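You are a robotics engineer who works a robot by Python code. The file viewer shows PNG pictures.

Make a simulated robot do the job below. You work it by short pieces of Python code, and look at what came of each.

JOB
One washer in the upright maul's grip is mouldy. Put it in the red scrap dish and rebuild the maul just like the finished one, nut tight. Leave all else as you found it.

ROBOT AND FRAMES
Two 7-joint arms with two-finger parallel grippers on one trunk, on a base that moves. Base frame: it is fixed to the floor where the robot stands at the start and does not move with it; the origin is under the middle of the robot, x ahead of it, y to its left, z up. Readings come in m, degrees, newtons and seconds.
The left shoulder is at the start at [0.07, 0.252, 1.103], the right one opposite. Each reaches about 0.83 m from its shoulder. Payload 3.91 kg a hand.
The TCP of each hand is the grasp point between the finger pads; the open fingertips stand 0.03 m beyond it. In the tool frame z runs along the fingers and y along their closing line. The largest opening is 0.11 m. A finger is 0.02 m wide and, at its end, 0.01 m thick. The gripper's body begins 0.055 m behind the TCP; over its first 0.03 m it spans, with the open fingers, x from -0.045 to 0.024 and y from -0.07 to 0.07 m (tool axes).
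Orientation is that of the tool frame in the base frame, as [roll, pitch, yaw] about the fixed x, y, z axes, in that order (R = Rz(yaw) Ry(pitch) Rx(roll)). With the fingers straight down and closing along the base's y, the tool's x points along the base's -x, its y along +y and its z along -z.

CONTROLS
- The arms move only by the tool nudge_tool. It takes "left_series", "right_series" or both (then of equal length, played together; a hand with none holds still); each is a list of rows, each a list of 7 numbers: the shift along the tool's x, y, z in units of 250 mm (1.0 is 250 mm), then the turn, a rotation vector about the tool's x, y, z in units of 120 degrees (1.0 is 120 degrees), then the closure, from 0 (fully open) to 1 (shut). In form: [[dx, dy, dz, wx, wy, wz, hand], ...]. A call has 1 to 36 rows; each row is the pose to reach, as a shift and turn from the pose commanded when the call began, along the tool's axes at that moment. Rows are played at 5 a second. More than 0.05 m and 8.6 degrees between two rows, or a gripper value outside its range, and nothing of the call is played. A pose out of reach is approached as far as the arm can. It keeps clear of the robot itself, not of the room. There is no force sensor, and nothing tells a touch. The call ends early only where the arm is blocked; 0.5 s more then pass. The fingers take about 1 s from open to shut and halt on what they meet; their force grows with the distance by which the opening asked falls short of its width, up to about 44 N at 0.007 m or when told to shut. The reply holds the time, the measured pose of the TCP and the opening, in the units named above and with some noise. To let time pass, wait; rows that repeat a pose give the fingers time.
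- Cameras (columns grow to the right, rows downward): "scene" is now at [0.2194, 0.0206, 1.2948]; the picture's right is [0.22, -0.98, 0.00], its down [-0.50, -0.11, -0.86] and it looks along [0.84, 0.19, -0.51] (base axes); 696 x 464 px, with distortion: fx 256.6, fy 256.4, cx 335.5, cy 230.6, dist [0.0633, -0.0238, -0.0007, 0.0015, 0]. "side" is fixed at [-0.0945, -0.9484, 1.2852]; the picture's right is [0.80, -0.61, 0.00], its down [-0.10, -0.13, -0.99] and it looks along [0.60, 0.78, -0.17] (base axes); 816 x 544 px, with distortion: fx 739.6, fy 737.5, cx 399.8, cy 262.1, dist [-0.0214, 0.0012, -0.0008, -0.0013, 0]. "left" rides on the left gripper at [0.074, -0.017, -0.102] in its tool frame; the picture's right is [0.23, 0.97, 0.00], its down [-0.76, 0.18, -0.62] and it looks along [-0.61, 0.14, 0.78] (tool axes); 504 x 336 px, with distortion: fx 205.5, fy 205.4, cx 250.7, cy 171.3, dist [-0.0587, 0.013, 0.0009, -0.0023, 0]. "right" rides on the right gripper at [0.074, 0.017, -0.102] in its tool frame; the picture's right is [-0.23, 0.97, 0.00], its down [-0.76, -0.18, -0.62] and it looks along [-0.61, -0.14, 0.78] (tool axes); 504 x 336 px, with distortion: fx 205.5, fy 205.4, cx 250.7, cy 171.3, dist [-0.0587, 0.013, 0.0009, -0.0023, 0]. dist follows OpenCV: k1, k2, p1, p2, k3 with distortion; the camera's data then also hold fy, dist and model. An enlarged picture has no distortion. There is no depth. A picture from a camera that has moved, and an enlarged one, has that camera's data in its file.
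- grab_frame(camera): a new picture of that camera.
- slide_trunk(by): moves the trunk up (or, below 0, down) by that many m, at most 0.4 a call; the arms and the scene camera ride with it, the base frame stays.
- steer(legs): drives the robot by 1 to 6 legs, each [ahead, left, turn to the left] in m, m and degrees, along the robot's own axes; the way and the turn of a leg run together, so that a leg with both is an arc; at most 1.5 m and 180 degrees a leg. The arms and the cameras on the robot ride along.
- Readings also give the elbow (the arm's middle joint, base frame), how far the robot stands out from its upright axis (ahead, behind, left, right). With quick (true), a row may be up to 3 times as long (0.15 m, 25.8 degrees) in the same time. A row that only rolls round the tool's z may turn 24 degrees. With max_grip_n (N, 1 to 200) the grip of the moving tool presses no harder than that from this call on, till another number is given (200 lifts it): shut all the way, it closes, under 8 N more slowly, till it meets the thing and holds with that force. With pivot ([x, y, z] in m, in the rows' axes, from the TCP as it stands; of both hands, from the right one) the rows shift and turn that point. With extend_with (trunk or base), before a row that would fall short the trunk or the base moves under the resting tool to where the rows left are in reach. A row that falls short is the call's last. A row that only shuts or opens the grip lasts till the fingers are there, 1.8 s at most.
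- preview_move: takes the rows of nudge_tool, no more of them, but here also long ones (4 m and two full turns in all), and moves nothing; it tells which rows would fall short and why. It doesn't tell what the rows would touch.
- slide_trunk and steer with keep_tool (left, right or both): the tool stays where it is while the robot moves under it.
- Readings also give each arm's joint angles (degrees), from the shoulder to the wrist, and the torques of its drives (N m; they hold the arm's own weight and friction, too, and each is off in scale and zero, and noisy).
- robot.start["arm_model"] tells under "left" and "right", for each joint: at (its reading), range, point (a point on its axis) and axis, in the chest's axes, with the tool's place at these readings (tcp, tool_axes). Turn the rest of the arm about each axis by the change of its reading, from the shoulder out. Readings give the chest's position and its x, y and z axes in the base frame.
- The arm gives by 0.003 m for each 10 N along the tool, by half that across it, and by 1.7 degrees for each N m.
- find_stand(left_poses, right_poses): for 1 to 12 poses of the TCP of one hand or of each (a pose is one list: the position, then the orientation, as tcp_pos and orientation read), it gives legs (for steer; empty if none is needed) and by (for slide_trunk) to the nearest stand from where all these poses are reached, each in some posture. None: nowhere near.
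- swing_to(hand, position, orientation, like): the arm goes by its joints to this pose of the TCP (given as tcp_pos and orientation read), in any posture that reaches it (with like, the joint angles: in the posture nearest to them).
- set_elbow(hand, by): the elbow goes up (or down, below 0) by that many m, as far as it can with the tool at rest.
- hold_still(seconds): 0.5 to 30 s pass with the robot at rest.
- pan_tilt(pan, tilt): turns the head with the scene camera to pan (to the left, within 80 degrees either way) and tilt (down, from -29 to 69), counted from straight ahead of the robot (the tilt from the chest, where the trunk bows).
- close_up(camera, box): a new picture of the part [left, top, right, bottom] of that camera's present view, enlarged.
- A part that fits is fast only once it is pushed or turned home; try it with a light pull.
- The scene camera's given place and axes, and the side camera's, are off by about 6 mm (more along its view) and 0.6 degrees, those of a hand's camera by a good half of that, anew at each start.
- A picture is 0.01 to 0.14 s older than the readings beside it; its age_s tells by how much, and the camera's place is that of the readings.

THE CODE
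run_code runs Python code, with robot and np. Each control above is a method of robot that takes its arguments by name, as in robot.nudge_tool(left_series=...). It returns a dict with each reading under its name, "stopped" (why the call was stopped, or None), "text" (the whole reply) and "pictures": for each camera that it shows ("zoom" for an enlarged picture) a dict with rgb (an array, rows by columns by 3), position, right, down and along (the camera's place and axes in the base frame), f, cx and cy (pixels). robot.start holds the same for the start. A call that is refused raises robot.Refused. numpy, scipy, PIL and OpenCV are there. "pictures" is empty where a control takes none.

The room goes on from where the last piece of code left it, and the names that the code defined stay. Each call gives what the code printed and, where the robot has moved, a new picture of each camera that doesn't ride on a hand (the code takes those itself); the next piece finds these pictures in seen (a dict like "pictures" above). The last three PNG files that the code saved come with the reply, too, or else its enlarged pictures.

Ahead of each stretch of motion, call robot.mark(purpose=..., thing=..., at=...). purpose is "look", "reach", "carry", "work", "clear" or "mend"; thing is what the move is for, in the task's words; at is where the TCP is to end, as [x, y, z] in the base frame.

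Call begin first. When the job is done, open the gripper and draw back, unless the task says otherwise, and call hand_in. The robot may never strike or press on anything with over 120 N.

Request:
begin()

```text
The code runs in /workdir/runs/start0.
t: 0.0
left_tcp_pos: [0.3447, 0.1209, 1.2672]
left_orientation: [-180.0, 0.0, -179.9]
left_opening: 0.1102
left_joint angles: [160.0, 28.7, -74.4, 97.5, 134.2, -115.2, 84.4]
left_joint torques: [12.33, -1.42, 5.53, -3.29, -0.01, 0.02, 0.05]
left_elbow: [0.2979, 0.3879, 1.3071]
right_tcp_pos: [0.3558, -0.245, 1.2962]
right_orientation: [-180.0, -0.1, 180.0]
right_opening: 0.1096
right_joint angles: [21.0, 144.1, 48.3, 94.7, -31.0, 105.5, -137.5]
right_joint torques: [7.75, 4.8, 4.19, -5.69, 0.1, 0.04, -0.03]
right_elbow: [0.1288, -0.4304, 1.3792]
trunk travel left (down, up): [-0.367, 0.147]
robot x, y, heading: [-0.0014, -0.0016, 0.1]
stands out: [0.408, 0.302, 0.458, 0.51]
chest position: [0.053, 0.0002, 1.1123]
chest axes: [[0.87, 0.0, -0.4931], [0.0, 1.0, 0.0], [0.4931, 0.0, 0.87]]
head pan, tilt: [12.5, 30.8]
at 0 s; pictures: scene, side
```

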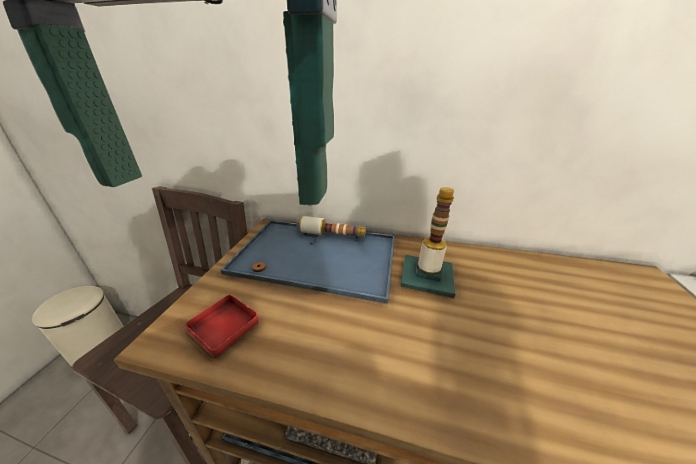

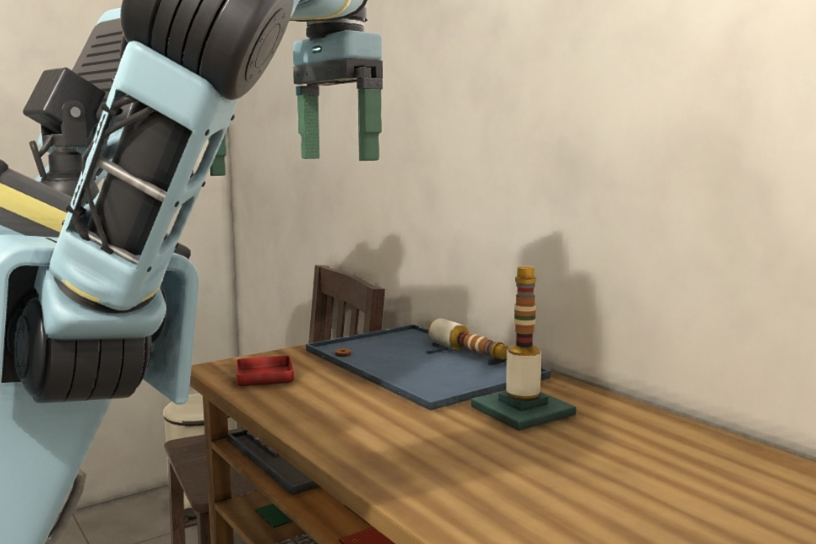

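```python
from PIL import Image
import cv2
def save(p,name): Image.fromarray(np.asarray(p['rgb']).astype(np.uint8)).save(name)
print(robot.start.keys())
print({k:(v if k!='rgb' else v.shape) for k,v in robot.start['pictures']['scene'].items()})
z1=robot.close_up(camera='side',box=[450,255,610,435]); 
print(z1['text']); print({k:(v if k!='rgb' else v.shape) for k,v in z1['pictures']['zoom'].items()})
z2=robot.close_up(camera='side',box=[410,300,530,380])
z3=robot.close_up(camera='scene',box=[380,175,500,305])
save(z1['pictures']['zoom'],'a.png');save(z2['pictures']['zoom'],'b.png');save(z3['pictures']['zoom'],'c.png')
print(robot.start['arm_model'])
```

```text
dict_keys(['stopped', 'text', 't', 'left_tcp_pos', 'left_orientation', 'left_opening', 'left_joint angles', 'left_joint torques', 'left_elbow', 'right_tcp_pos', 'right_orientation', 'right_opening', 'right_joint angles', 'right_joint torques', 'right_elbow', 'trunk travel left (down, up)', 'robot x, y, heading', 'stands out', 'chest position', 'chest axes', 'head pan, tilt', 'pictures', 'arm_model'])
{'position': array([0.2194, 0.0206, 1.2948]), 'right': array([ 0.2167, -0.9762,  0.    ]), 'down': array([-0.5002, -0.111 , -0.8588]), 'along': array([ 0.8384,  0.1861, -0.5124]), 'f': 256.6, 'cx': 335.5, 'cy': 230.6, 'fy': 256.4, 'dist': array([ 0.0633, -0.0238, -0.0007,  0.0015,  0.    ]), 'model': 'radial', 'age_s': 0.075, 'rgb': (464, 696, 3)}
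2.99 times; it has an f, cx and cy of its own
{'position': array([-0.0945, -0.9484,  1.2852]), 'right': array([ 0.7959, -0.6054,  0.    ]), 'down': array([-0.1023, -0.1345, -0.9856]), 'along': array([ 0.5967,  0.7844, -0.169 ]), 'f': 2210.6, 'cx': 17.2, 'cy': 21.2, 'age_s': 0.077, 'rgb': (542, 816, 3)}
{'left': {'at': [160.04, 28.67, -74.42, 97.51, 134.23, -115.17, 84.42], 'range': [[-66.0, 170.0], [-23.0, 147.0], [-147.0, 147.0], [2.0, 144.0], [-164.0, 164.0], [-115.0, 115.0], [-172.0, 172.0]], 'point': [[0.02, 0.182, 0.0], [0.02, 0.252, 0.0], [0.0499, 0.2999, 0.0823], [0.1169, 0.3863, 0.2902], [0.1123, 0.3087, 0.3575], [0.0845, 0.1206, 0.4439], [0.1116, 0.1206, 0.3961]], 'axis': [[0.0, -1.0, 0.0], [-0.9399, 0.0, 0.3414], [-0.2996, -0.4797, -0.8247], [0.9494, -0.2357, -0.2077], [0.1331, 0.9006, -0.4138], [-0.8662, -0.0972, -0.4902], [-0.4926, 0.0004, 0.8703]], 'slides': [False, False, False, False, False, False, False], 'tcp': [0.1781, 0.1205, 0.2786], 'tool_axes': [[-0.8703, 0.0001, -0.4926], [0.0003, 1.0, -0.0003], [0.4926, -0.0004, -0.8703]]}, 'right': {'at': [20.99, 144.09, 48.3, 94.74, -31.05, 105.47, -137.51], 'range': [[-66.0, 170.0], [-23.0, 147.0], [-147.0, 147.0], [2.0, 144.0], [-164.0, 164.0], [-115.0, 115.0], [-172.0, 172.0]], 'point': [[0.02, -0.182, 0.0], [0.02, -0.252, 0.0], [-0.009, -0.3106, 0.0755], [-0.0626, -0.4291, 0.2711], [-0.0223, -0.3811, 0.3525], [0.0793, -0.2451, 0.4742], [0.1065, -0.2451, 0.4264]], 'axis': [[0.0, -1.0, 0.0], [-0.9336, 0.0, -0.3582], [-0.2901, -0.5866, 0.7562], [-0.8368, 0.5388, 0.0969], [0.4866, 0.651, 0.5825], [-0.5876, 0.7373, -0.3332], [0.4932, 0.0, -0.8699]], 'slides': [False, False, False, False, False, False, False], 'tcp': [0.1731, -0.2451, 0.3089], 'tool_axes': [[-0.8699, -0.0001, -0.4932], [0.0, 1.0, -0.0001], [0.4932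, 0.0, -0.8699]]}}
at 0 s; pictures: a.png, b.png, c.png
```

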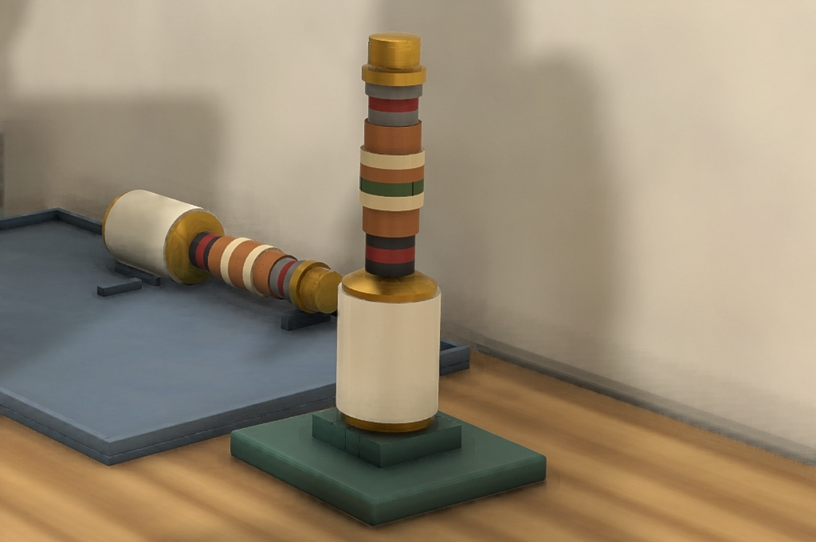

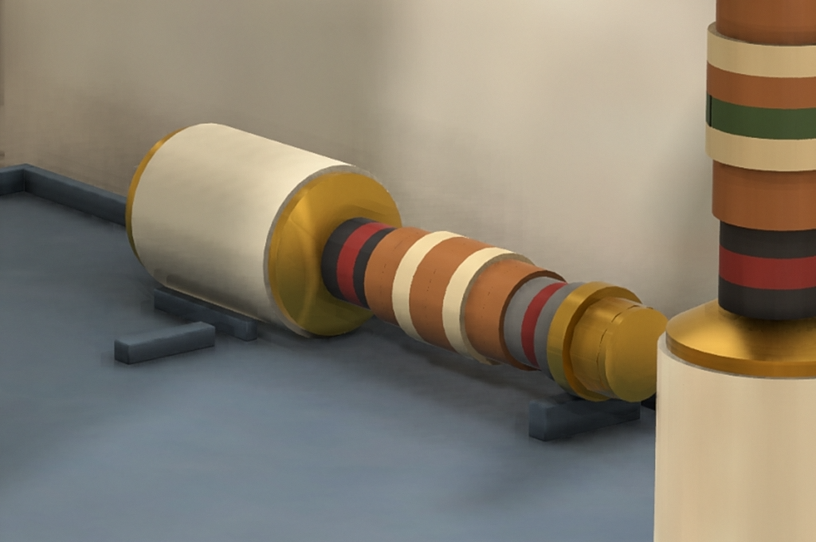

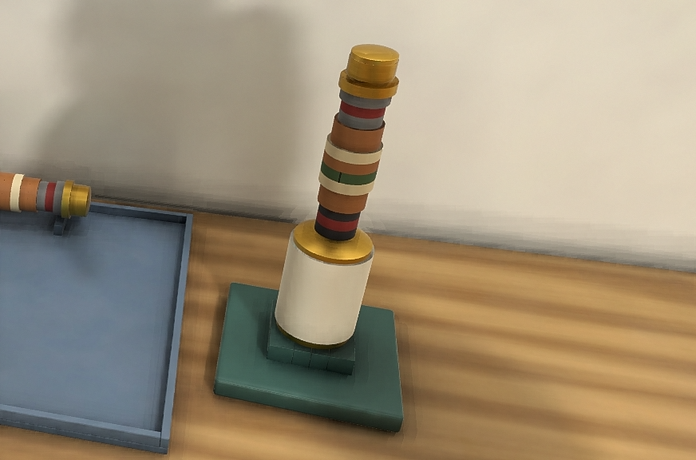

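```python
Z={}
def zoom(cam,box,name):
    r=robot.close_up(camera=cam,box=box); p=r['pictures']['zoom']; Z[name]=p; save(p,name+'.png'); return p
zoom('side',[457,260,593,351],'s_up')
zoom('scene',[293,198,375,252],'c_fin')
zoom('scene',[170,235,320,365],'c_dish')
for k in Z: print(k,{a:b for a,b in Z[k].items() if a!='rgb'})
```

```text
s_up {'position': array([-0.0945, -0.9484,  1.2852]), 'right': array([ 0.7959, -0.6054,  0.    ]), 'down': array([-0.1023, -0.1345, -0.9856]), 'along': array([ 0.5967,  0.7844, -0.169 ]), 'f': 4376.3, 'cx': -334.5, 'cy': 12.4, 'age_s': 0.077}
c_fin {'position': array([0.2194, 0.0206, 1.2948]), 'right': array([ 0.2167, -0.9762,  0.    ]), 'down': array([-0.5002, -0.111 , -0.8588]), 'along': array([ 0.8384,  0.1861, -0.5124]), 'f': 2182.2, 'cx': 360.7, 'cy': 277.3, 'age_s': 0.075}
c_dish {'position': array([0.2194, 0.0206, 1.2948]), 'right': array([ 0.2167, -0.9762,  0.    ]), 'down': array([-0.5002, -0.111 , -0.8588]), 'along': array([ 0.8384,  0.1861, -0.5124]), 'f': 919.4, 'cx': 666.6, 'cy': -15.7, 'age_s': 0.075}
at 0 s; pictures: s_up.png, c_fin.png, c_dish.png
```

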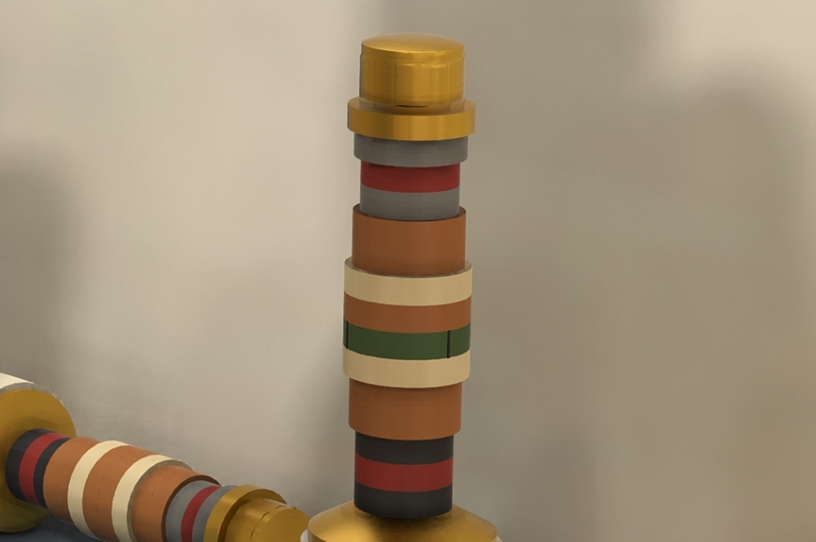

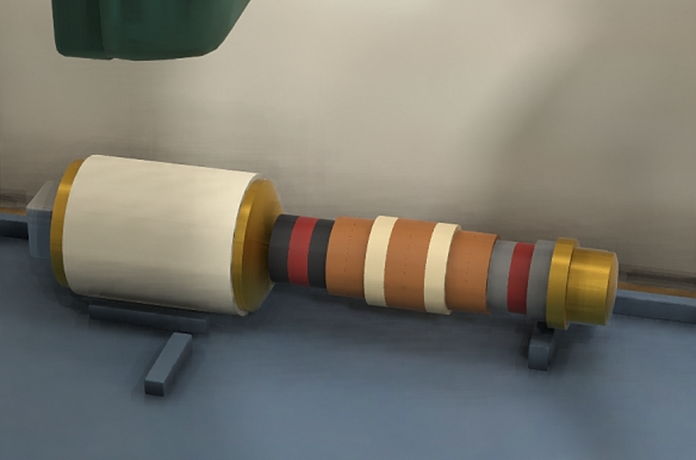

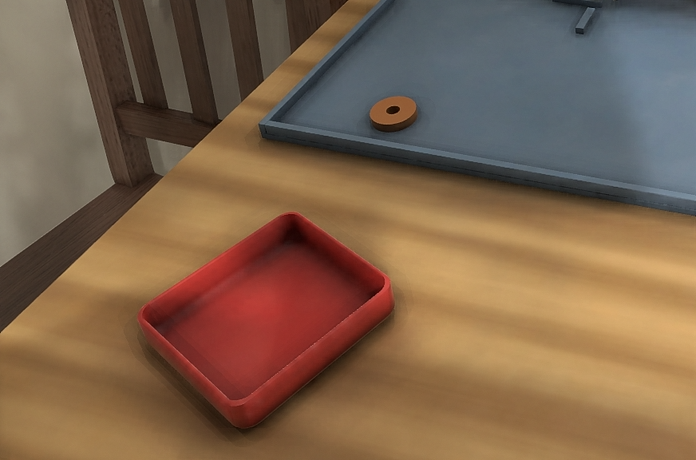

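```python
zoom('side',[503,260,551,292],'s_nut')
L0=robot.grab_frame(camera='left')['pictures']['left']; R0=robot.grab_frame(camera='right')['pictures']['right']
save(L0,'l.png'); save(R0,'r.png')
print({a:b for a,b in L0.items() if a!='rgb'});print({a:b for a,b in R0.items() if a!='rgb'})
```

```text
{'position': array([0.272 , 0.1028, 1.3696]), 'right': array([-2.273e-01,  9.738e-01, -2.000e-04]), 'down': array([0.7617, 0.178 , 0.6231]), 'along': array([ 0.6068,  0.1415, -0.7821]), 'f': 205.5, 'cx': 250.7, 'cy': 171.3, 'fy': 205.4, 'dist': array([-0.0587,  0.013 ,  0.0009, -0.0023,  0.    ]), 'model': 'radial', 'age_s': 0.08}
{'position': array([ 0.2817, -0.2289,  1.3984]), 'right': array([ 0.2265,  0.9741, -0.0014]), 'down': array([ 0.762 , -0.1763,  0.6231]), 'along': array([ 0.6067, -0.1422, -0.7822]), 'f': 205.5, 'cx': 250.7, 'cy': 171.3, 'fy': 205.4, 'dist': array([-0.0587,  0.013 ,  0.0009, -0.0023,  0.    ]), 'model': 'radial', 'age_s': 0.091}
at 0 s; pictures: s_nut.png, l.png, r.png
```

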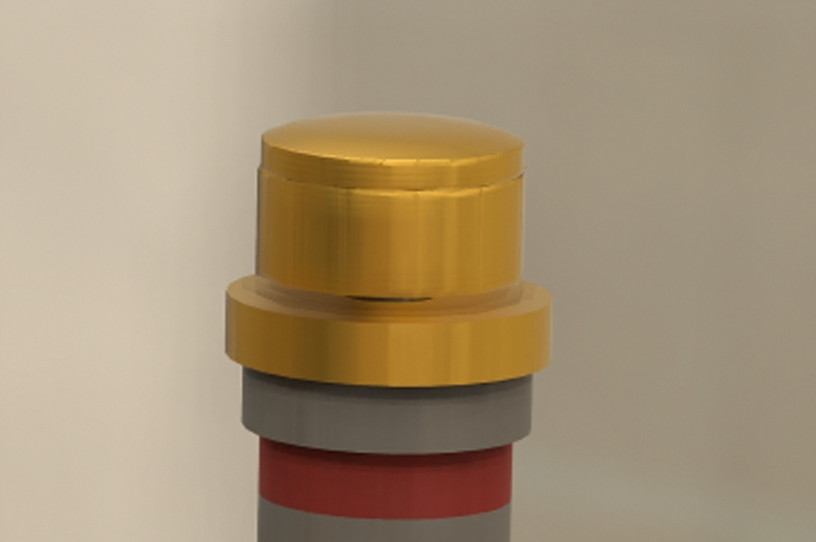

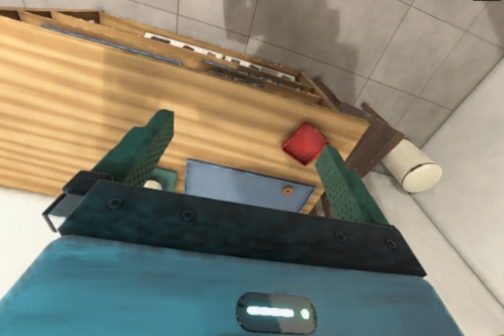

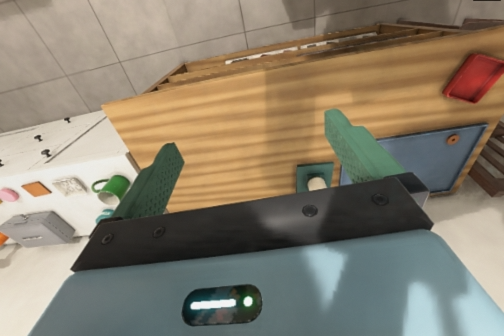

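```python
from scipy.spatial.transform import Rotation as Rot
from scipy.optimize import least_squares
np.set_printoptions(precision=4,suppress=True,linewidth=160)
def Kd(p):
    K=np.array([[p['f'],0,p['cx']],[0,p.get('fy',p['f']),p['cy']],[0,0,1.]]); d=np.array(p.get('dist',np.zeros(5)),float); return K,d
def Rc(p):
    M=np.array([p['right'],p['down'],p['along']],float).T
    U,S,Vt=np.linalg.svd(M); return U@Vt
def ray(p,uv):
    K,d=Kd(p)
    n=cv2.undistortPointsIter(np.array([[uv]],float),K,d,None,None,(3,100,1e-10))[0,0]
    v=Rc(p)@np.array([n[0],n[1],1.]); return np.array(p['position'],float),v/np.linalg.norm(v)
def proj(p,X):
    K,d=Kd(p); X=np.atleast_2d(np.array(X,float))
    Xc=(X-np.array(p['position']))@Rc(p)
    uv,_=cv2.projectPoints(Xc,np.zeros(3),np.zeros(3),K,d); return uv[:,0].squeeze()
def tri(*obs):
    A=np.zeros((3,3));b=np.zeros(3);rs=[]
    for p,uv in obs:
        o,v=ray(p,uv);M=np.eye(3)-np.outer(v,v);A+=M;b+=M@o;rs.append((o,M))
    X=np.linalg.solve(A,b); return X,[round(float(np.linalg.norm(M@(X-o))),4) for o,M in rs]
def onz(p,uv,z):
    o,v=ray(p,uv); return o+v*(z-o[2])/v[2]
A=z1['pictures']['zoom'];B=z2['pictures']['zoom'];C=z3['pictures']['zoom']
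S0=robot.start['pictures']['scene'];D0=robot.start['pictures']['side']
print('nut top',tri((A,(394,37)),(C,(375,52))))
print('green',tri((A,(392,183)),(C,(347,170))))
print('stand near-right top corner',tri((A,(373,498)),(C,(402,417))))
print('stand near-left top corner',tri((A,(231,433)),(C,(214,381))))
print('stand far-right top corner',tri((A,(546,457)),(C,(394,309))))
print('stand near-right bottom corner',tri((A,(373,526)),(C,(400,432))))
print('tray near-right top',tri((A,(108,443)),(C,(168,438))))
print('tray far-right top',tri((A,(470,347)),(C,(193,212))))
print('spare',tri((D0,(343.5,351)),(Z['c_dish'],(393,110))))
print('spare L',tri((L0,(288,190)),(Z['c_dish'],(393,110)),(R0,(453,139))))
print('table corner',tri((D0,(191,367)),(S0,(114,360))))
zoom('side',[225,325,375,400],'s_dish')
zoom('scene',[415,180,475,250],'c_up')
zoom('scene',[240,255,278,280],'c_spare')
```

```text
nut top (array([ 0.8134, -0.1055,  1.0701]), [0.0033, 0.0033])
green (array([ 0.8148, -0.1056,  0.9841]), [0.0016, 0.0016])
stand near-right top corner (array([ 0.7438, -0.1643,  0.8313]), [0.0011, 0.0011])
stand near-left top corner (array([ 0.7589, -0.0355,  0.8265]), [0.0009, 0.0009])
stand far-right top corner (array([ 0.8713, -0.178 ,  0.8306]), [0.0027, 0.0027])
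stand near-right bottom corner (array([ 0.7434, -0.166 ,  0.8166]), [0.0019, 0.0019])
tray near-right top (array([ 0.6914, -0.0045,  0.827 ]), [0.0017, 0.0017])
tray far-right top (array([ 0.9934, -0.0139,  0.8286]), [0.0023, 0.0023])
spare (array([0.7526, 0.3691, 0.8192]), [0.0004, 0.0004])
spare L (array([0.7446, 0.3573, 0.8264]), [0.0045, 0.006, 0.0027])
table corner (array([0.4516, 0.5202, 0.8002]), [0.0132, 0.0132])
at 0 s; pictures: s_dish.png, c_up.png, c_spare.png
```

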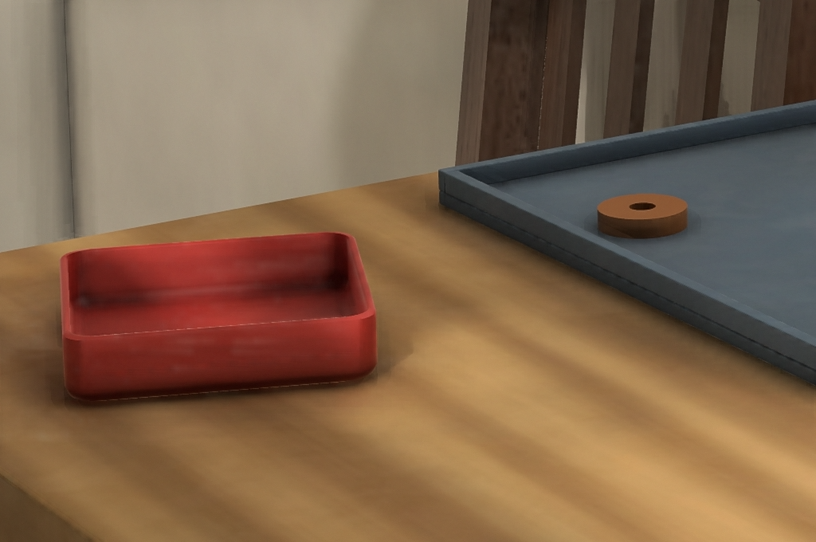

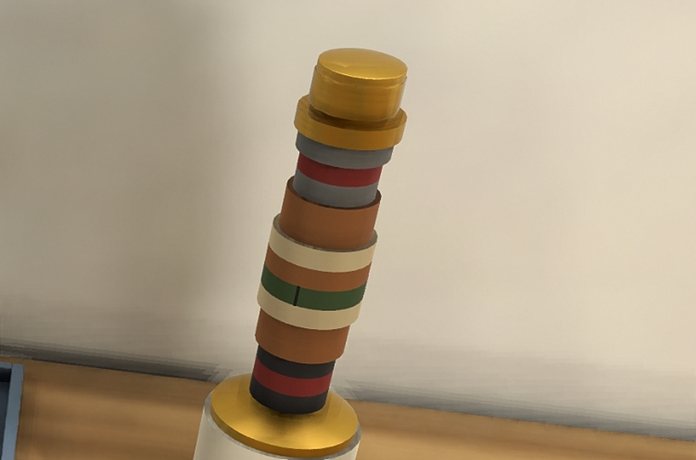

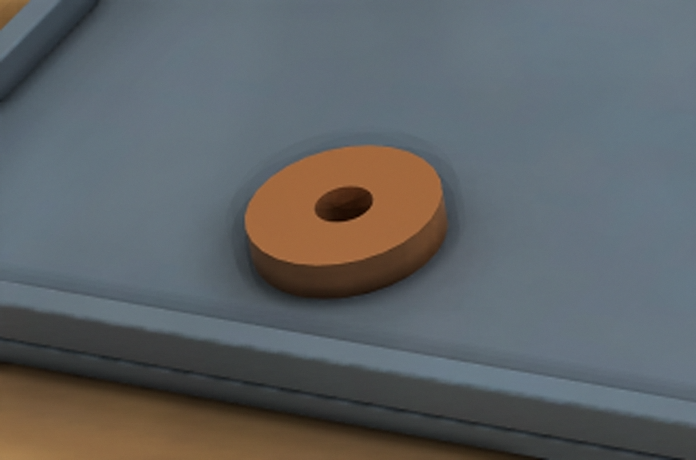

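```python
zt=0.812
for uv in [(114,360),(200,389),(300,423),(420,461),(265,220),(655,265),(695,310),(500,246)]: print(uv,onz(S0,uv,zt))
print('side edge',[onz(D0,uv,zt) for uv in [(191,367),(300,452),(410,540),(560,375),(800,462)]])
print('R edge',[onz(R0,uv,zt) for uv in [(103,106),(300,66),(500,28)]])
print('L edge',[onz(L0,uv,zt) for uv in [(5,10),(200,70),(371,120)]])
sd=Z['s_dish'];cd=Z['c_dish']
for a,b in [((66,338),(235,404)),((372,312),(390,285)),((350,234),(293,212)),((64,256),(139,315))]: print('dish corner',tri((sd,a),(cd,b)))
print('spare',tri((sd,(643,206)),(Z['c_spare'],(344,204))))
print('tray near-left',tri((sd,(439,171)),(cd,(260,123))))
M=np.array([0.814,-0.105])
def dn(yaw): return [180,0,yaw]
rp=[[M[0],M[1],z,180,0,180] for z in (1.02,1.13)]+[[0.66,-0.25,0.845,180,0,180]]
lp=[[M[0],M[1],z,180,0,140] for z in (1.01,1.11)]+[[0.75,0.365,0.85,180,0,180],[0.57,0.33,0.86,180,0,180]]
print(robot.find_stand(left_poses=lp,right_poses=rp)['text'])
print(robot.find_stand(right_poses=rp)['text'])
zoom('side',[0,250,440,544],'s_base')
```

```text
(114, 360) [0.4336 0.5115 0.812 ]
(200, 389) [0.4193 0.3124 0.812 ]
(300, 423) [0.407 0.121 0.812]
(420, 461) [ 0.401  -0.0636  0.812 ]
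(265, 220) [1.0287 0.4841 0.812 ]
(655, 265) [ 1.0181 -0.7455  0.812 ]
(695, 310) [ 0.8343 -0.7085  0.812 ]
(500, 246) [ 1.0293 -0.3495  0.812 ]
side edge [array([0.4516, 0.4833, 0.812 ]), array([ 0.4228, -0.0189,  0.812 ]), array([ 0.4025, -0.3152,  0.812 ]), array([ 1.0193, -0.0142,  0.812 ]), array([ 0.9875, -0.4995,  0.812 ])]
R edge [array([ 0.3941, -0.7075,  0.812 ]), array([ 0.421 , -0.1287,  0.812 ]), array([0.4355, 0.3657, 0.812 ])]
L edge [array([ 0.3814, -0.4286,  0.812 ]), array([0.4153, 0.0053, 0.812 ]), array([0.4343, 0.5064, 0.812 ])]
dish corner (array([0.4808, 0.325 , 0.831 ]), [0.0007, 0.0007])
dish corner (array([0.5766, 0.2788, 0.8329]), [0.0018, 0.0018])
dish corner (array([0.6223, 0.3766, 0.8301]), [0.0011, 0.0011])
dish corner (array([0.5241, 0.4215, 0.8287]), [0.0014, 0.0014])
spare (array([0.7513, 0.3683, 0.8204]), [0.0003, 0.0003])
tray near-left (array([0.714 , 0.4661, 0.8191]), [0.0002, 0.0002])
legs: None
by: None
legs: [[0.15, 0.075, 0.0], [0.0, 0.0, 30.0]]
by: 0.0
at 0 s; pictures: scene, side, s_base.png
```

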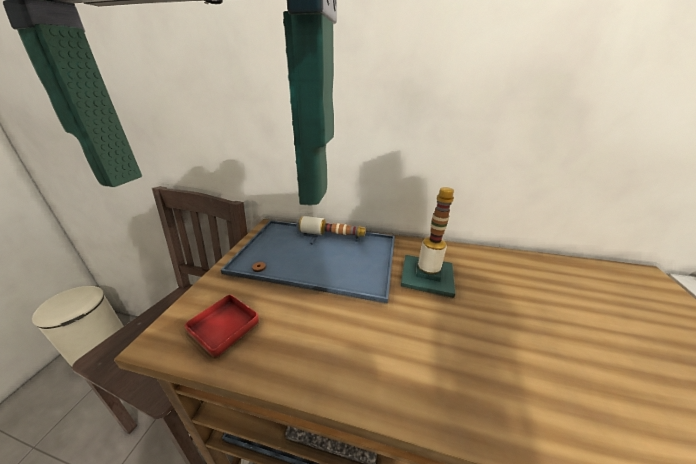

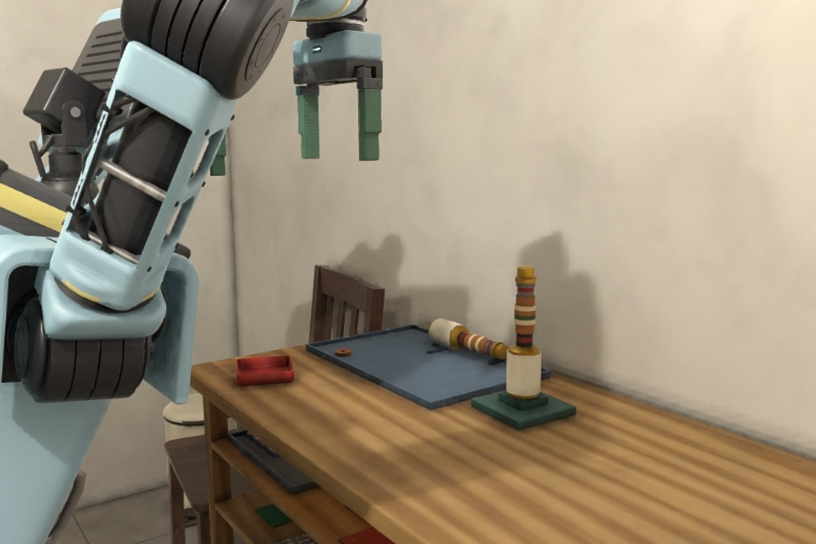

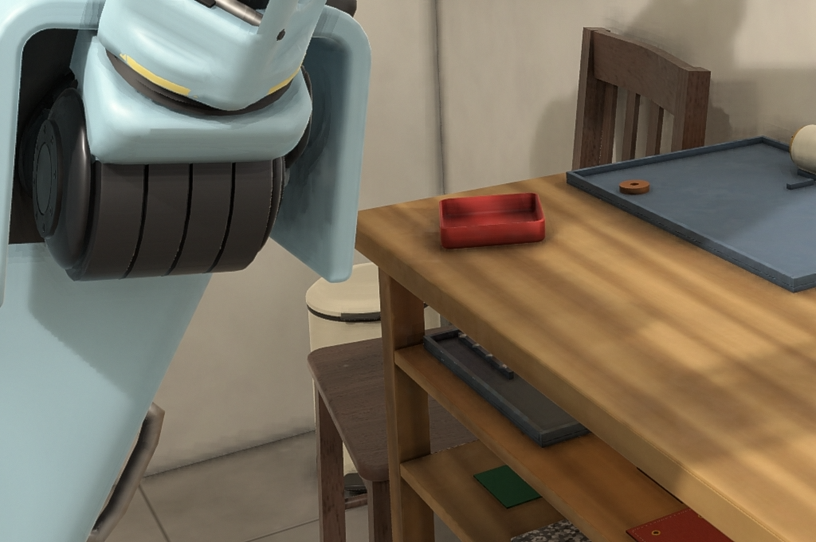

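```python
import time
t0=time.time()
for x in (0.7,0.75,0.8,0.85,0.9,0.95,1.0):
    r=robot.find_stand(right_poses=[[x,-0.105,1.05,180,0,180]]); print('R',x,r['text'].replace('\n',' '))
for x in (0.6,0.65,0.7,0.75,0.8,0.85):
    r=robot.find_stand(right_poses=[[x,-0.105,1.05,180,0,180]],left_poses=[[x,0.2,1.05,180,0,180]]); print('both',x,r['text'].replace('\n',' '))
print(time.time()-t0)
```

```text
R 0.7 legs: [[0.15, 0.075, 0.0]] by: 0.0
R 0.75 legs: [[0.15, 0.0, 0.0], [0.0, 0.0, 15.0]] by: 0.0
R 0.8 legs: [[0.15, 0.0, 0.0], [0.0, 0.0, 30.0]] by: 0.0
R 0.85 legs: [[0.15, 0.075, 0.0], [0.0, 0.0, 30.0]] by: 0.0
R 0.9 legs: [[0.15, 0.0, 0.0], [0.0, 0.0, 60.0]] by: 0.0
R 0.95 legs: [[0.15, 0.0, 0.0], [0.0, 0.0, 60.0]] by: 0.0
R 1.0 legs: [[0.15, -0.075, 0.0], [0.0, 0.0, 90.0]] by: 0.1
both 0.6 legs: [[0.075, 0.0, 0.0]] by: 0.0
both 0.65 legs: [[0.15, 0.0, 0.0]] by: 0.0
both 0.7 legs: [[0.15, 0.075, 0.0]] by: 0.0
both 0.75 legs: [[0.15, 0.075, 0.0]] by: 0.0
both 0.8 legs: [[0.15, 0.075, 0.0]] by: 0.0
both 0.85 legs: None by: None
3.2088429927825928
at 0 s; pictures: scene, side
```

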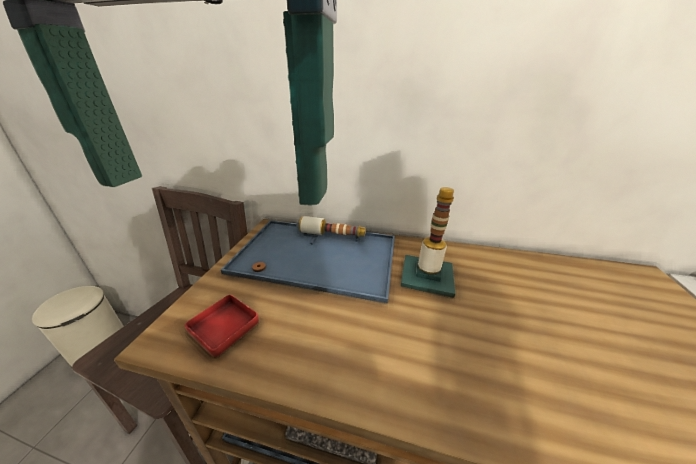

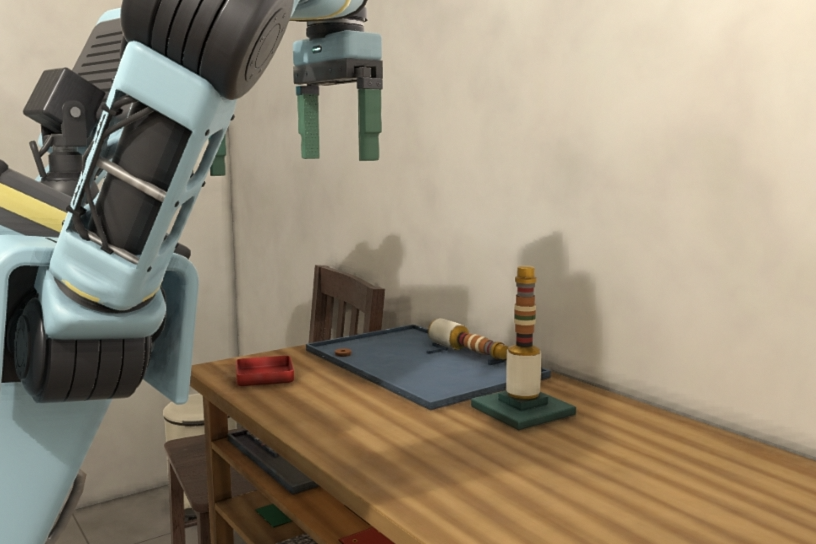

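```python
zoom('side',[270,20,410,170],'s_fing')
zoom('right',[80,90,440,260],'r_fing')
AM=robot.start['arm_model']
def RO(o): return Rot.from_euler('xyz',o,degrees=True).as_matrix()
def fk_chest(side,q):
    m=AM[side]; T=np.eye(4); pts=[]
    for i in range(7):
        p=np.array(m['point'][i]);a=np.array(m['axis'][i]);a=a/np.linalg.norm(a)
        pts.append((T@np.r_[p,1])[:3])
        R=Rot.from_rotvec(a*np.radians(q[i]-m['at'][i])).as_matrix()
        Ti=np.eye(4);Ti[:3,:3]=R;Ti[:3,3]=p-R@p;T=T@Ti
    E=np.eye(4);E[:3,:3]=np.array(m['tool_axes']).T;E[:3,3]=m['tcp']
    return T@E,pts
def chestT(r):
    T=np.eye(4);T[:3,:3]=np.array(r['chest axes']).T;T[:3,3]=r['chest position'];return T
CT0=chestT(robot.start)
for s in('left','right'):
    T,pts=fk_chest(s,robot.start[s+'_joint angles']);print(s,CT0@T,(CT0@np.r_[pts[3],1]))
def standT(bx,by,th):
    T=np.eye(4);T[:3,:3]=RO([0,0,th]);T[:2,3]=[bx,by];return T@CT0
def ik(side,CT,p,R,q0,w=0.002):
    rg=np.array(AM[side]['range'])
    def f(q):
        T=CT@fk_chest(side,q)[0]
        return np.r_[(T[:3,3]-p)*100,Rot.from_matrix(T[:3,:3]@R.T).as_rotvec()*20,w*(q-q0)*0.1]
    s=least_squares(f,np.clip(q0,rg[:,0]+.1,rg[:,1]-.1),bounds=(rg[:,0],rg[:,1]))
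    T,pts=fk_chest(side,s.x)
    return s.x,np.linalg.norm(s.fun[:3])/100,(CT@np.r_[pts[3],1])[:3]
def Rtilt(az,alpha):
    # fingers point down, leaning by alpha towards azimuth az; camera on the upper side
    a=np.radians(az);al=np.radians(alpha);h=np.array([np.cos(a),np.sin(a),0]);u=np.array([0,0,1.])
    z=h*np.sin(al)-u*np.cos(al);x=h*np.cos(al)+u*np.sin(al);return np.array([x,np.cross(z,x),z]).T
qL=np.array(robot.start['left_joint angles']);qR=np.array(robot.start['right_joint angles'])
for st in [(0.15,-0.05,10),(0.15,-0.05,15),(0.15,-0.08,13),(0.15,0,15)]:
    CT=standT(*st);print(st)
    for z in (1.02,1.12):
        q,e,el=ik('right',CT,np.r_[M,z],RO([180,0,180]),qR);print('  R',z,q.round(),round(e,4),el)
    for al in (35,45):
        R=Rtilt(-25,al);q0=qL.copy();q0[6]-=180
        for z in (0.98,1.08):
            q,e,el=ik('left',CT,np.r_[M,z]-0.025*R[:,2],R,q0);print('  L',al,z,q.round(),round(e,4),el)
```

```text
left [[-1.0001 -0.0001 -0.0007  0.3455]
 [-0.0001  1.     -0.0005  0.121 ]
 [ 0.0007 -0.0005 -1.0001  1.2668]
 [ 0.      0.      0.      1.    ]] [0.2979 0.3867 1.3069 1.    ]
right [[-1.      0.0002 -0.0003  0.3558]
 [ 0.0002  1.      0.0006 -0.2448]
 [ 0.0003  0.0005 -1.      1.2959]
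 [ 0.      0.      0.      1.    ]] [ 0.1322 -0.4289  1.3791  1.    ]
(0.15, -0.05, 10)
  R 1.02 [ -50.  147.   90.   78.  -83.   88. -124.] 0.0345 [ 0.576  -0.3891  1.1578]
  R 1.12 [ -40.  147.   90.   75.  -77.   93. -126.] 0.0457 [ 0.5627 -0.3914  1.2061]
  L 35 0.98 [ 132.  -10. -101.   57.   88.  -57. -143.] 0.0 [0.502  0.1817 1.1676]
  L 35 1.08 [ 140.  -12.  -96.   48.   96.  -65. -152.] 0.0 [0.4877 0.1646 1.2125]
  L 45 0.98 [ 132.   -4. -102.   69.   72.  -49. -129.] 0.0 [0.5037 0.213  1.1651]
  L 45 1.08 [ 140.   -5.  -97.   64.   84.  -55. -138.] 0.0 [0.4906 0.2051 1.2135]
(0.15, -0.05, 15)
  R 1.02 [ -49.  147.   90.   73.  -83.   96. -125.] 0.0099 [ 0.6037 -0.3507  1.1591]
  R 1.12 [ -40.  147.   90.   70.  -78.  101. -126.] 0.0224 [ 0.5902 -0.3544  1.208 ]
  L 35 0.98 [ 132.  -19. -101.   46.   92.  -56. -151.] 0.0 [0.4775 0.1586 1.1603]
  L 35 1.08 [ 140.  -23.  -96.   35.  101.  -65. -160.] 0.0 [0.4614 0.1326 1.203 ]
  L 45 0.98 [ 132.  -12. -103.   61.   78.  -46. -135.] 0.0 [0.481  0.1963 1.1626]
  L 45 1.08 [ 140.  -13.  -97.   55.   88.  -53. -145.] 0.0 [0.4684 0.1862 1.2089]
(0.15, -0.08, 13)
  R 1.02 [ -50.  147.   90.   78.  -83.   89. -122.] 0.0319 [ 0.5931 -0.3963  1.1582]
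  R 1.12 [ -40.  147.   90.   75.  -77.   93. -123.] 0.0432 [ 0.5798 -0.3994  1.2066]
  L 35 0.98 [ 132.  -10. -100.   57.   88.  -56. -147.] 0.0 [0.4899 0.1708 1.1653]
  L 35 1.08 [ 140.  -12.  -95.   48.   97.  -64. -155.] 0.0 [0.4767 0.1528 1.2106]
  L 45 0.98 [ 131.   -4. -102.   69.   74.  -47. -133.] 0.0 [0.4898 0.2033 1.1625]
  L 45 1.08 [ 139.   -5.  -96.   64.   85.  -54. -142.] 0.0 [0.4778 0.1946 1.2104]
(0.15, 0, 15)
  R 1.02 [ -33.  147.   61.   71.  -64.   85. -133.] 0.0 [ 0.5832 -0.3095  1.223 ]
  R 1.12 [ -39.  147.   90.   64.  -79.  107. -133.] 0.0044 [ 0.59   -0.3044  1.2084]
  L 35 0.98 [ 126.  -23.  -90.   44.   78.  -59. -149.] 0.0123 [0.4764 0.1854 1.1343]
  L 35 1.08 [ 138.  -23.  -90.   41.   91.  -62. -153.] 0.0184 [0.464 0.182 1.194]
  L 45 0.98 [ 132.  -22. -105.   50.   83.  -46. -137.] 0.0 [0.4744 0.1911 1.159 ]
  L 45 1.08 [ 136.  -23.  -90.   43.   83.  -57. -147.] 0.0008 [0.4659 0.1826 1.1877]
at 0 s; pictures: s_fing.png, r_fing.png
```

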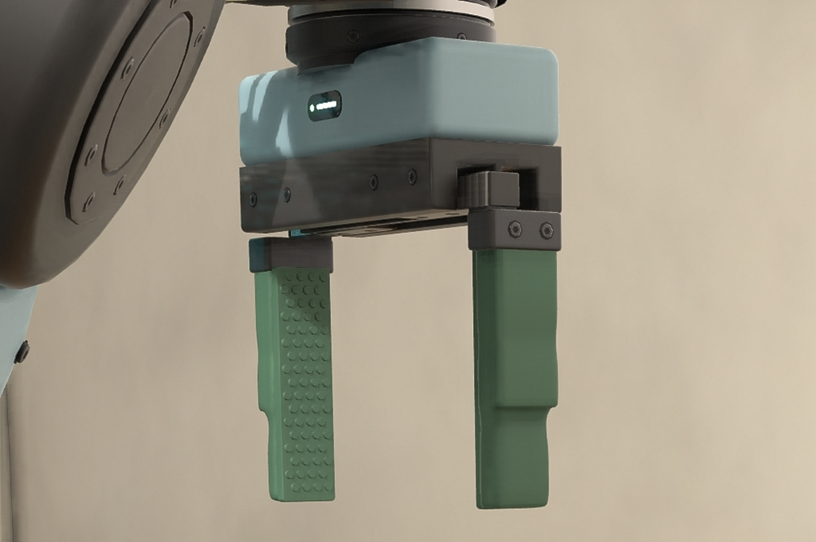

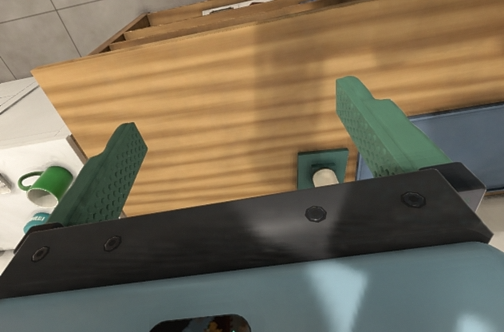

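```python
for st in [(0.15,-0.06,12),(0.15,-0.08,13),(0.15,-0.10,14),(0.15,-0.12,16)]:
    CT=standT(*st);print(st)
    q0=np.array([135,15,-95,60,-80,95,0.])
    for z in (1.02,1.12):
        q,e,el=ik('right',CT,np.r_[M,z],RO([180,0,-137]),q0);print('  R',z,q.round(),round(e,4),el)
    q,e,el=ik('right',CT,np.r_[0.68,-0.25,0.84],RO([180,0,-137]),q0);print('  Rtable',q.round(),round(e,4),el)
    q0=np.array([135,5,-100,60,80,-60,-130.])
    for al in (35,40):
        R=Rtilt(-25,al)
        for z in (0.98,1.08):
            q,e,el=ik('left',CT,np.r_[M,z]-0.025*R[:,2],R,q0);print('  L',al,z,q.round(),round(e,4),el)
        R=Rtilt(15,al)
        q,e,el=ik('left',CT,np.r_[0.751,0.368,0.815]-0.025*R[:,2],R,q0);print('  Lspare',al,q.round(),round(e,4),el)
CT=standT(0.15,-0.09,13)
qt,e,el=ik('right',CT,np.array([0.77,-0.13,1.18]),RO([180,0,0]),np.array([135,15,-95,60,-80,95,0.]));print(qt.round(),e)
for s in np.linspace(0,1,11):
    T,pts=fk_chest('right',qR+(qt-qR)*s);T=CT@T;print(round(s,1),T[:3,3],T[:3,2],(CT@np.r_[pts[3],1])[:3])
```

```text
(0.15, -0.06, 12)
  R 1.02 [ 126.   22.  -82.   60.  -90.  102. -172.] 0.0001 [ 0.6017 -0.3192  1.1438]
  R 1.12 [ 134.   18.  -77.   54.  -90.  111. -172.] 0.0077 [ 0.5935 -0.3014  1.1902]
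  Rtable [ 124.   57. -108.  110.  -93.   76. -158.] 0.0 [ 0.5271 -0.5066  1.1079]
  L 35 0.98 [ 130.  -11.  -97.   55.   85.  -58. -146.] 0.0 [0.4952 0.176  1.1564]
  L 35 1.08 [ 138.  -14.  -90.   46.   91.  -67. -154.] 0.0 [0.4828 0.1568 1.2002]
  Lspare 35 [ 121.   45. -112.   89.   58.  -49. -115.] 0.0 [0.3724 0.4644 1.098 ]
  L 40 0.98 [ 130.   -8.  -99.   62.   79.  -53. -139.] 0.0 [0.4957 0.1937 1.1589]
  L 40 1.08 [ 138.  -10.  -92.   55.   87.  -61. -147.] 0.0 [0.4846 0.1809 1.2026]
  Lspare 40 [ 118.   47. -109.   93.   48.  -49. -109.] 0.0 [0.3632 0.4709 1.0862]
(0.15, -0.08, 13)
  R 1.02 [ 130.   21.  -91.   59.  -83.   98. -171.] 0.0 [ 0.6035 -0.3258  1.1632]
  R 1.12 [ 134.   17.  -77.   51.  -90.  111. -172.] 0.0061 [ 0.5971 -0.3037  1.1921]
  Rtable [ 124.   56. -108.  110.  -93.   76. -155.] 0.0 [ 0.5398 -0.5136  1.1083]
  L 35 0.98 [ 130.   -9.  -97.   57.   85.  -58. -147.] 0.0 [0.4914 0.1725 1.1567]
  L 35 1.08 [ 137.  -12.  -90.   48.   91.  -67. -155.] 0.0 [0.4801 0.154  1.2006]
  Lspare 35 [ 121.   44. -112.   87.   60.  -47. -119.] 0.0 [0.3645 0.4472 1.098 ]
  L 40 0.98 [ 130.   -6.  -99.   64.   80.  -53. -140.] 0.0 [0.4911 0.19   1.1589]
  L 40 1.08 [ 138.   -8.  -92.   57.   88.  -61. -148.] 0.0 [0.4807 0.1774 1.2024]
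  Lspare 40 [ 118.   46. -109.   90.   50.  -47. -112.] 0.0 [0.3549 0.4539 1.0867]
(0.15, -0.1, 14)
  R 1.02 [ 130.   19.  -91.   58.  -83.   98. -170.] 0.0 [ 0.6078 -0.3299  1.1635]
  R 1.12 [ 135.   15.  -77.   49.  -90.  111. -172.] 0.0049 [ 0.5999 -0.3055  1.194 ]
  Rtable [ 124.   54. -108.  111.  -93.   75. -153.] 0.0 [ 0.5523 -0.5199  1.1085]
  L 35 0.98 [ 130.   -8.  -97.   58.   85.  -58. -149.] 0.0 [0.4869 0.1682 1.1566]
  L 35 1.08 [ 137.  -10.  -90.   50.   91.  -67. -156.] 0.0 [0.4765 0.1501 1.2005]
  Lspare 35 [ 121.   44. -112.   83.   63.  -45. -123.] 0.0 [0.3576 0.4291 1.0976]
  L 40 0.98 [ 130.   -5.  -99.   65.   80.  -52. -142.] 0.0 [0.4858 0.1855 1.1585]
  L 40 1.08 [ 137.   -6.  -91.   58.   88.  -61. -150.] 0.0 [0.4761 0.1729 1.2019]
  Lspare 40 [ 118.   46. -110.   87.   52.  -44. -116.] 0.0 [0.3475 0.436  1.0873]
(0.15, -0.12, 16)
  R 1.02 [ 130.   20.  -91.   58.  -83.   98. -168.] 0.0 [ 0.6156 -0.3368  1.1635]
  R 1.12 [ 135.   14.  -78.   47.  -90.  111. -172.] 0.0022 [ 0.6061 -0.3071  1.1953]
  Rtable [ 124.   54. -108.  112.  -93.   75. -150.] 0.0 [ 0.5664 -0.526   1.1089]
  L 35 0.98 [ 129.   -8.  -96.   58.   86.  -58. -151.] 0.0 [0.4778 0.1589 1.1544]
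  L 35 1.08 [ 137.  -10.  -89.   49.   92.  -67. -158.] 0.0 [0.4682 0.1399 1.1986]
  Lspare 35 [ 121.   42. -112.   79.   66.  -44. -128.] 0.0 [0.3505 0.4076 1.0959]
  L 40 0.98 [ 130.   -5.  -98.   64.   81.  -52. -145.] 0.0 [0.4761 0.1768 1.156 ]
  L 40 1.08 [ 137.   -6.  -91.   58.   89.  -61. -153.] 0.0 [0.4672 0.1634 1.1994]
  Lspare 40 [ 118.   44. -110.   82.   56.  -42. -121.] 0.0 [0.3403 0.4148 1.0873]
[149.  20. -95.  56. -69. 109.  52.] 5.226996885019203e-08
0.0 [ 0.5518 -0.2485  1.2959] [-0.0004  0.0005 -1.    ] [ 0.3753 -0.4781  1.3791]
0.1 [ 0.5709 -0.3627  1.3161] [ 0.0989  0.2066 -0.9734] [ 0.336  -0.5493  1.3373]
0.2 [ 0.5821 -0.4634  1.2942] [ 0.165   0.4001 -0.9015] [ 0.3169 -0.6031  1.2743]
0.3 [ 0.6022 -0.5275  1.2389] [ 0.1771  0.5696 -0.8026] [ 0.3242 -0.6345  1.2027]
0.4 [ 0.6384 -0.5418  1.172 ] [ 0.1257  0.7001 -0.7029] [ 0.3579 -0.6414  1.1373]
0.5 [ 0.6858 -0.5065  1.1163] [ 0.0173  0.7735 -0.6336] [ 0.4116 -0.6244  1.0916]
0.6 [ 0.7311 -0.4339  1.0861] [-0.1204  0.7722 -0.6238] [ 0.4741 -0.5867  1.0747]
0.7 [ 0.7626 -0.3432  1.0829] [-0.2387  0.6856 -0.6878] [ 0.5318 -0.5333  1.0893]
0.8 [ 0.7761 -0.2539  1.1005] [-0.2801  0.5151 -0.8101] [ 0.5721 -0.4702  1.1317]
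0.9 [ 0.7764 -0.1807  1.1328] [-0.2015  0.2771 -0.9395] [ 0.586  -0.4032  1.1924]
1.0 [ 0.77 -0.13  1.18] [-0. -0. -1.] [ 0.5698 -0.3372  1.2593]
at 0 s; pictures: none, as the robot has not moved
```

```python
def eul(R): return Rot.from_matrix(R).as_euler('xyz',degrees=True)
def brief(r,sides=('left','right')):
    print('t',r['t'],'stopped',r['stopped'],'base',r.get('robot x, y, heading'),'chest',r.get('chest position'))
    for s in sides: print(' ',s,r[s+'_tcp_pos'],r[s+'_orientation'],'open',r[s+'_opening'],'q',r[s+'_joint angles'],'tau',r[s+'_joint torques'])
Ts=np.eye(4);Ts[:3,:3]=RO([0,0,13]);Ts[:2,3]=[0.15,-0.09]
Tt=np.eye(4);Tt[:3,:3]=RO([180,0,90]);Tt[:3,3]=[0.785,-0.12,1.16]
Tl=np.linalg.inv(Ts)@Tt
q,e,el=ik('right',CT0,Tl[:3,3],Tl[:3,:3],np.array([149,20,-95,56,-69,109,-38.]));print(Tl[:3,3],eul(Tl[:3,:3]),q,e)
robot.mark(purpose='reach',thing='nut of the upright maul',at=[0.785,-0.12,1.16])
try:
    r=robot.swing_to(hand='right',position=Tl[:3,3].tolist(),orientation=eul(Tl[:3,:3]).tolist(),like=q.tolist()); print(r['text'])
except robot.Refused as ex: print('refused',ex)
```

```text
[ 0.612  -0.1721  1.16  ] [180.   0.  77.] [146.6945  17.4078 -96.0191  52.4609 -70.4462 107.3947 -40.3105] 1.2200723408193226e-08
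t: 6.3
left_tcp_pos: [0.3447, 0.1209, 1.2671]
left_orientation: [-180.0, 0.0, -179.9]
left_opening: 0.1102
left_joint angles: [159.7, 28.8, -74.6, 97.9, 134.1, -114.8, 84.4]
left_joint torques: [12.41, -0.87, 5.46, -3.32, -0.02, 0.04, 0.08]
left_elbow: [0.2964, 0.3871, 1.3096]
right_tcp_pos: [0.6132, -0.1721, 1.1601]
right_orientation: [-179.7, 0.0, 77.1]
right_opening: 0.1096
right_joint angles: [145.8, 17.3, -95.2, 52.2, -71.2, 107.7, -40.3]
right_joint torques: [19.86, -0.31, 5.94, -2.11, 0.03, 0.06, -0.06]
right_elbow: [0.3635, -0.3196, 1.2492]
trunk travel left (down, up): [-0.367, 0.147]
robot x, y, heading: [-0.0014, -0.0016, 0.1]
stands out: [0.683, 0.301, 0.458, 0.393]
chest position: [0.0525, 0.0001, 1.115]
chest axes: [[0.8716, 0.0, -0.4901], [0.0, 1.0, 0.0], [0.4901, 0.0, 0.8716]]
head pan, tilt: [12.5, 30.8]
at 6 s; pictures: scene, side
```

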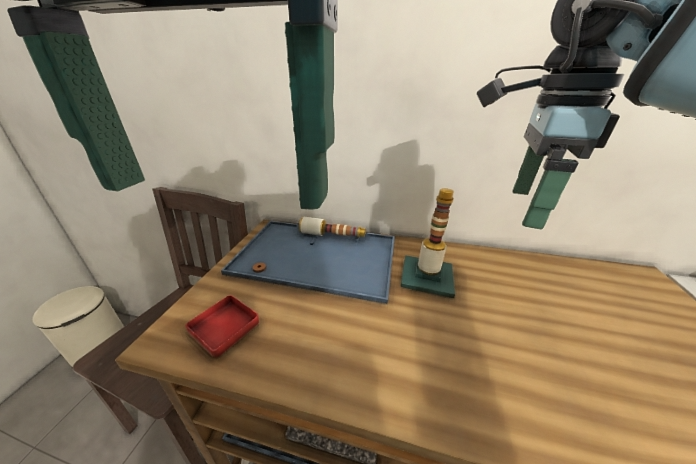

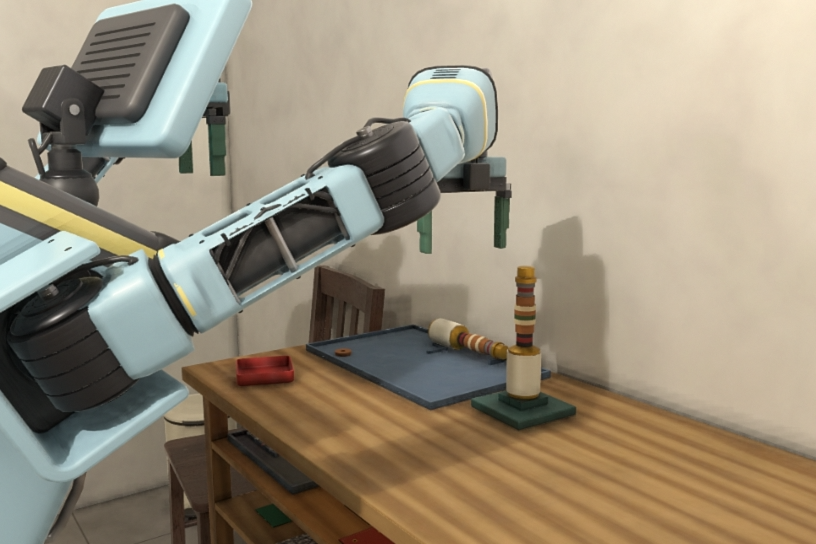

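```python
r_sw=r
zoom('side',[395,150,531,260],'s_f0'); zoom('scene',[480,120,620,240],'c_f0')
r=robot.steer(legs=[[0.140,-0.105,12.9]]); print(r['text'])
r1=r
g=robot.grab_frame(camera='right'); R1=g['pictures']['right']; save(R1,'r.png')
uv=proj(R1,[0.814,-0.105,1.06]);print(uv)
def zoomat(cam,p,X,w,name,full=None):
    uv=proj(p,X);H,W=p['rgb'].shape[:2];h=w*H/W
    l=int(round(min(max(uv[0]-w/2,0),W-w)));t=int(round(min(max(uv[1]-h/2,0),H-h)))
    return zoom(cam,[l,t,l+int(w),t+int(round(h))],name)
zoomat('right',R1,[0.814,-0.105,1.04],84,'r1z')
```

```text
t: 8.5
left_tcp_pos: [0.463, 0.1037, 1.2671]
left_orientation: [-180.0, 0.0, -167.2]
left_opening: 0.1102
left_joint angles: [159.7, 28.8, -74.6, 97.9, 134.1, -114.8, 84.4]
left_joint torques: [12.1, -1.25, 5.31, -3.22, 0.02, 0.05, 0.05]
left_elbow: [0.3533, 0.3562, 1.31]
right_tcp_pos: [0.7888, -0.121, 1.1593]
right_orientation: [-180.0, 0.0, 89.9]
right_opening: 0.1096
right_joint angles: [145.9, 17.5, -95.2, 52.9, -71.3, 107.5, -40.0]
right_joint torques: [19.47, -0.3, 5.84, -1.92, 0.08, -0.01, 0.0]
right_elbow: [0.5808, -0.327, 1.2474]
trunk travel left (down, up): [-0.37, 0.144]
robot x, y, heading: [0.1526, -0.0885, 12.8]
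stands out: [0.682, 0.301, 0.459, 0.394]
chest position: [0.2036, -0.0786, 1.1148]
chest axes: [[0.85, 0.1937, -0.4898], [-0.2223, 0.975, -0.0002], [0.4775, 0.109, 0.8718]]
head pan, tilt: [12.5, 30.8]
[273.5703  82.8072]
at 8 s; pictures: scene, side, c_f0.png, r.png, r1z.png
```

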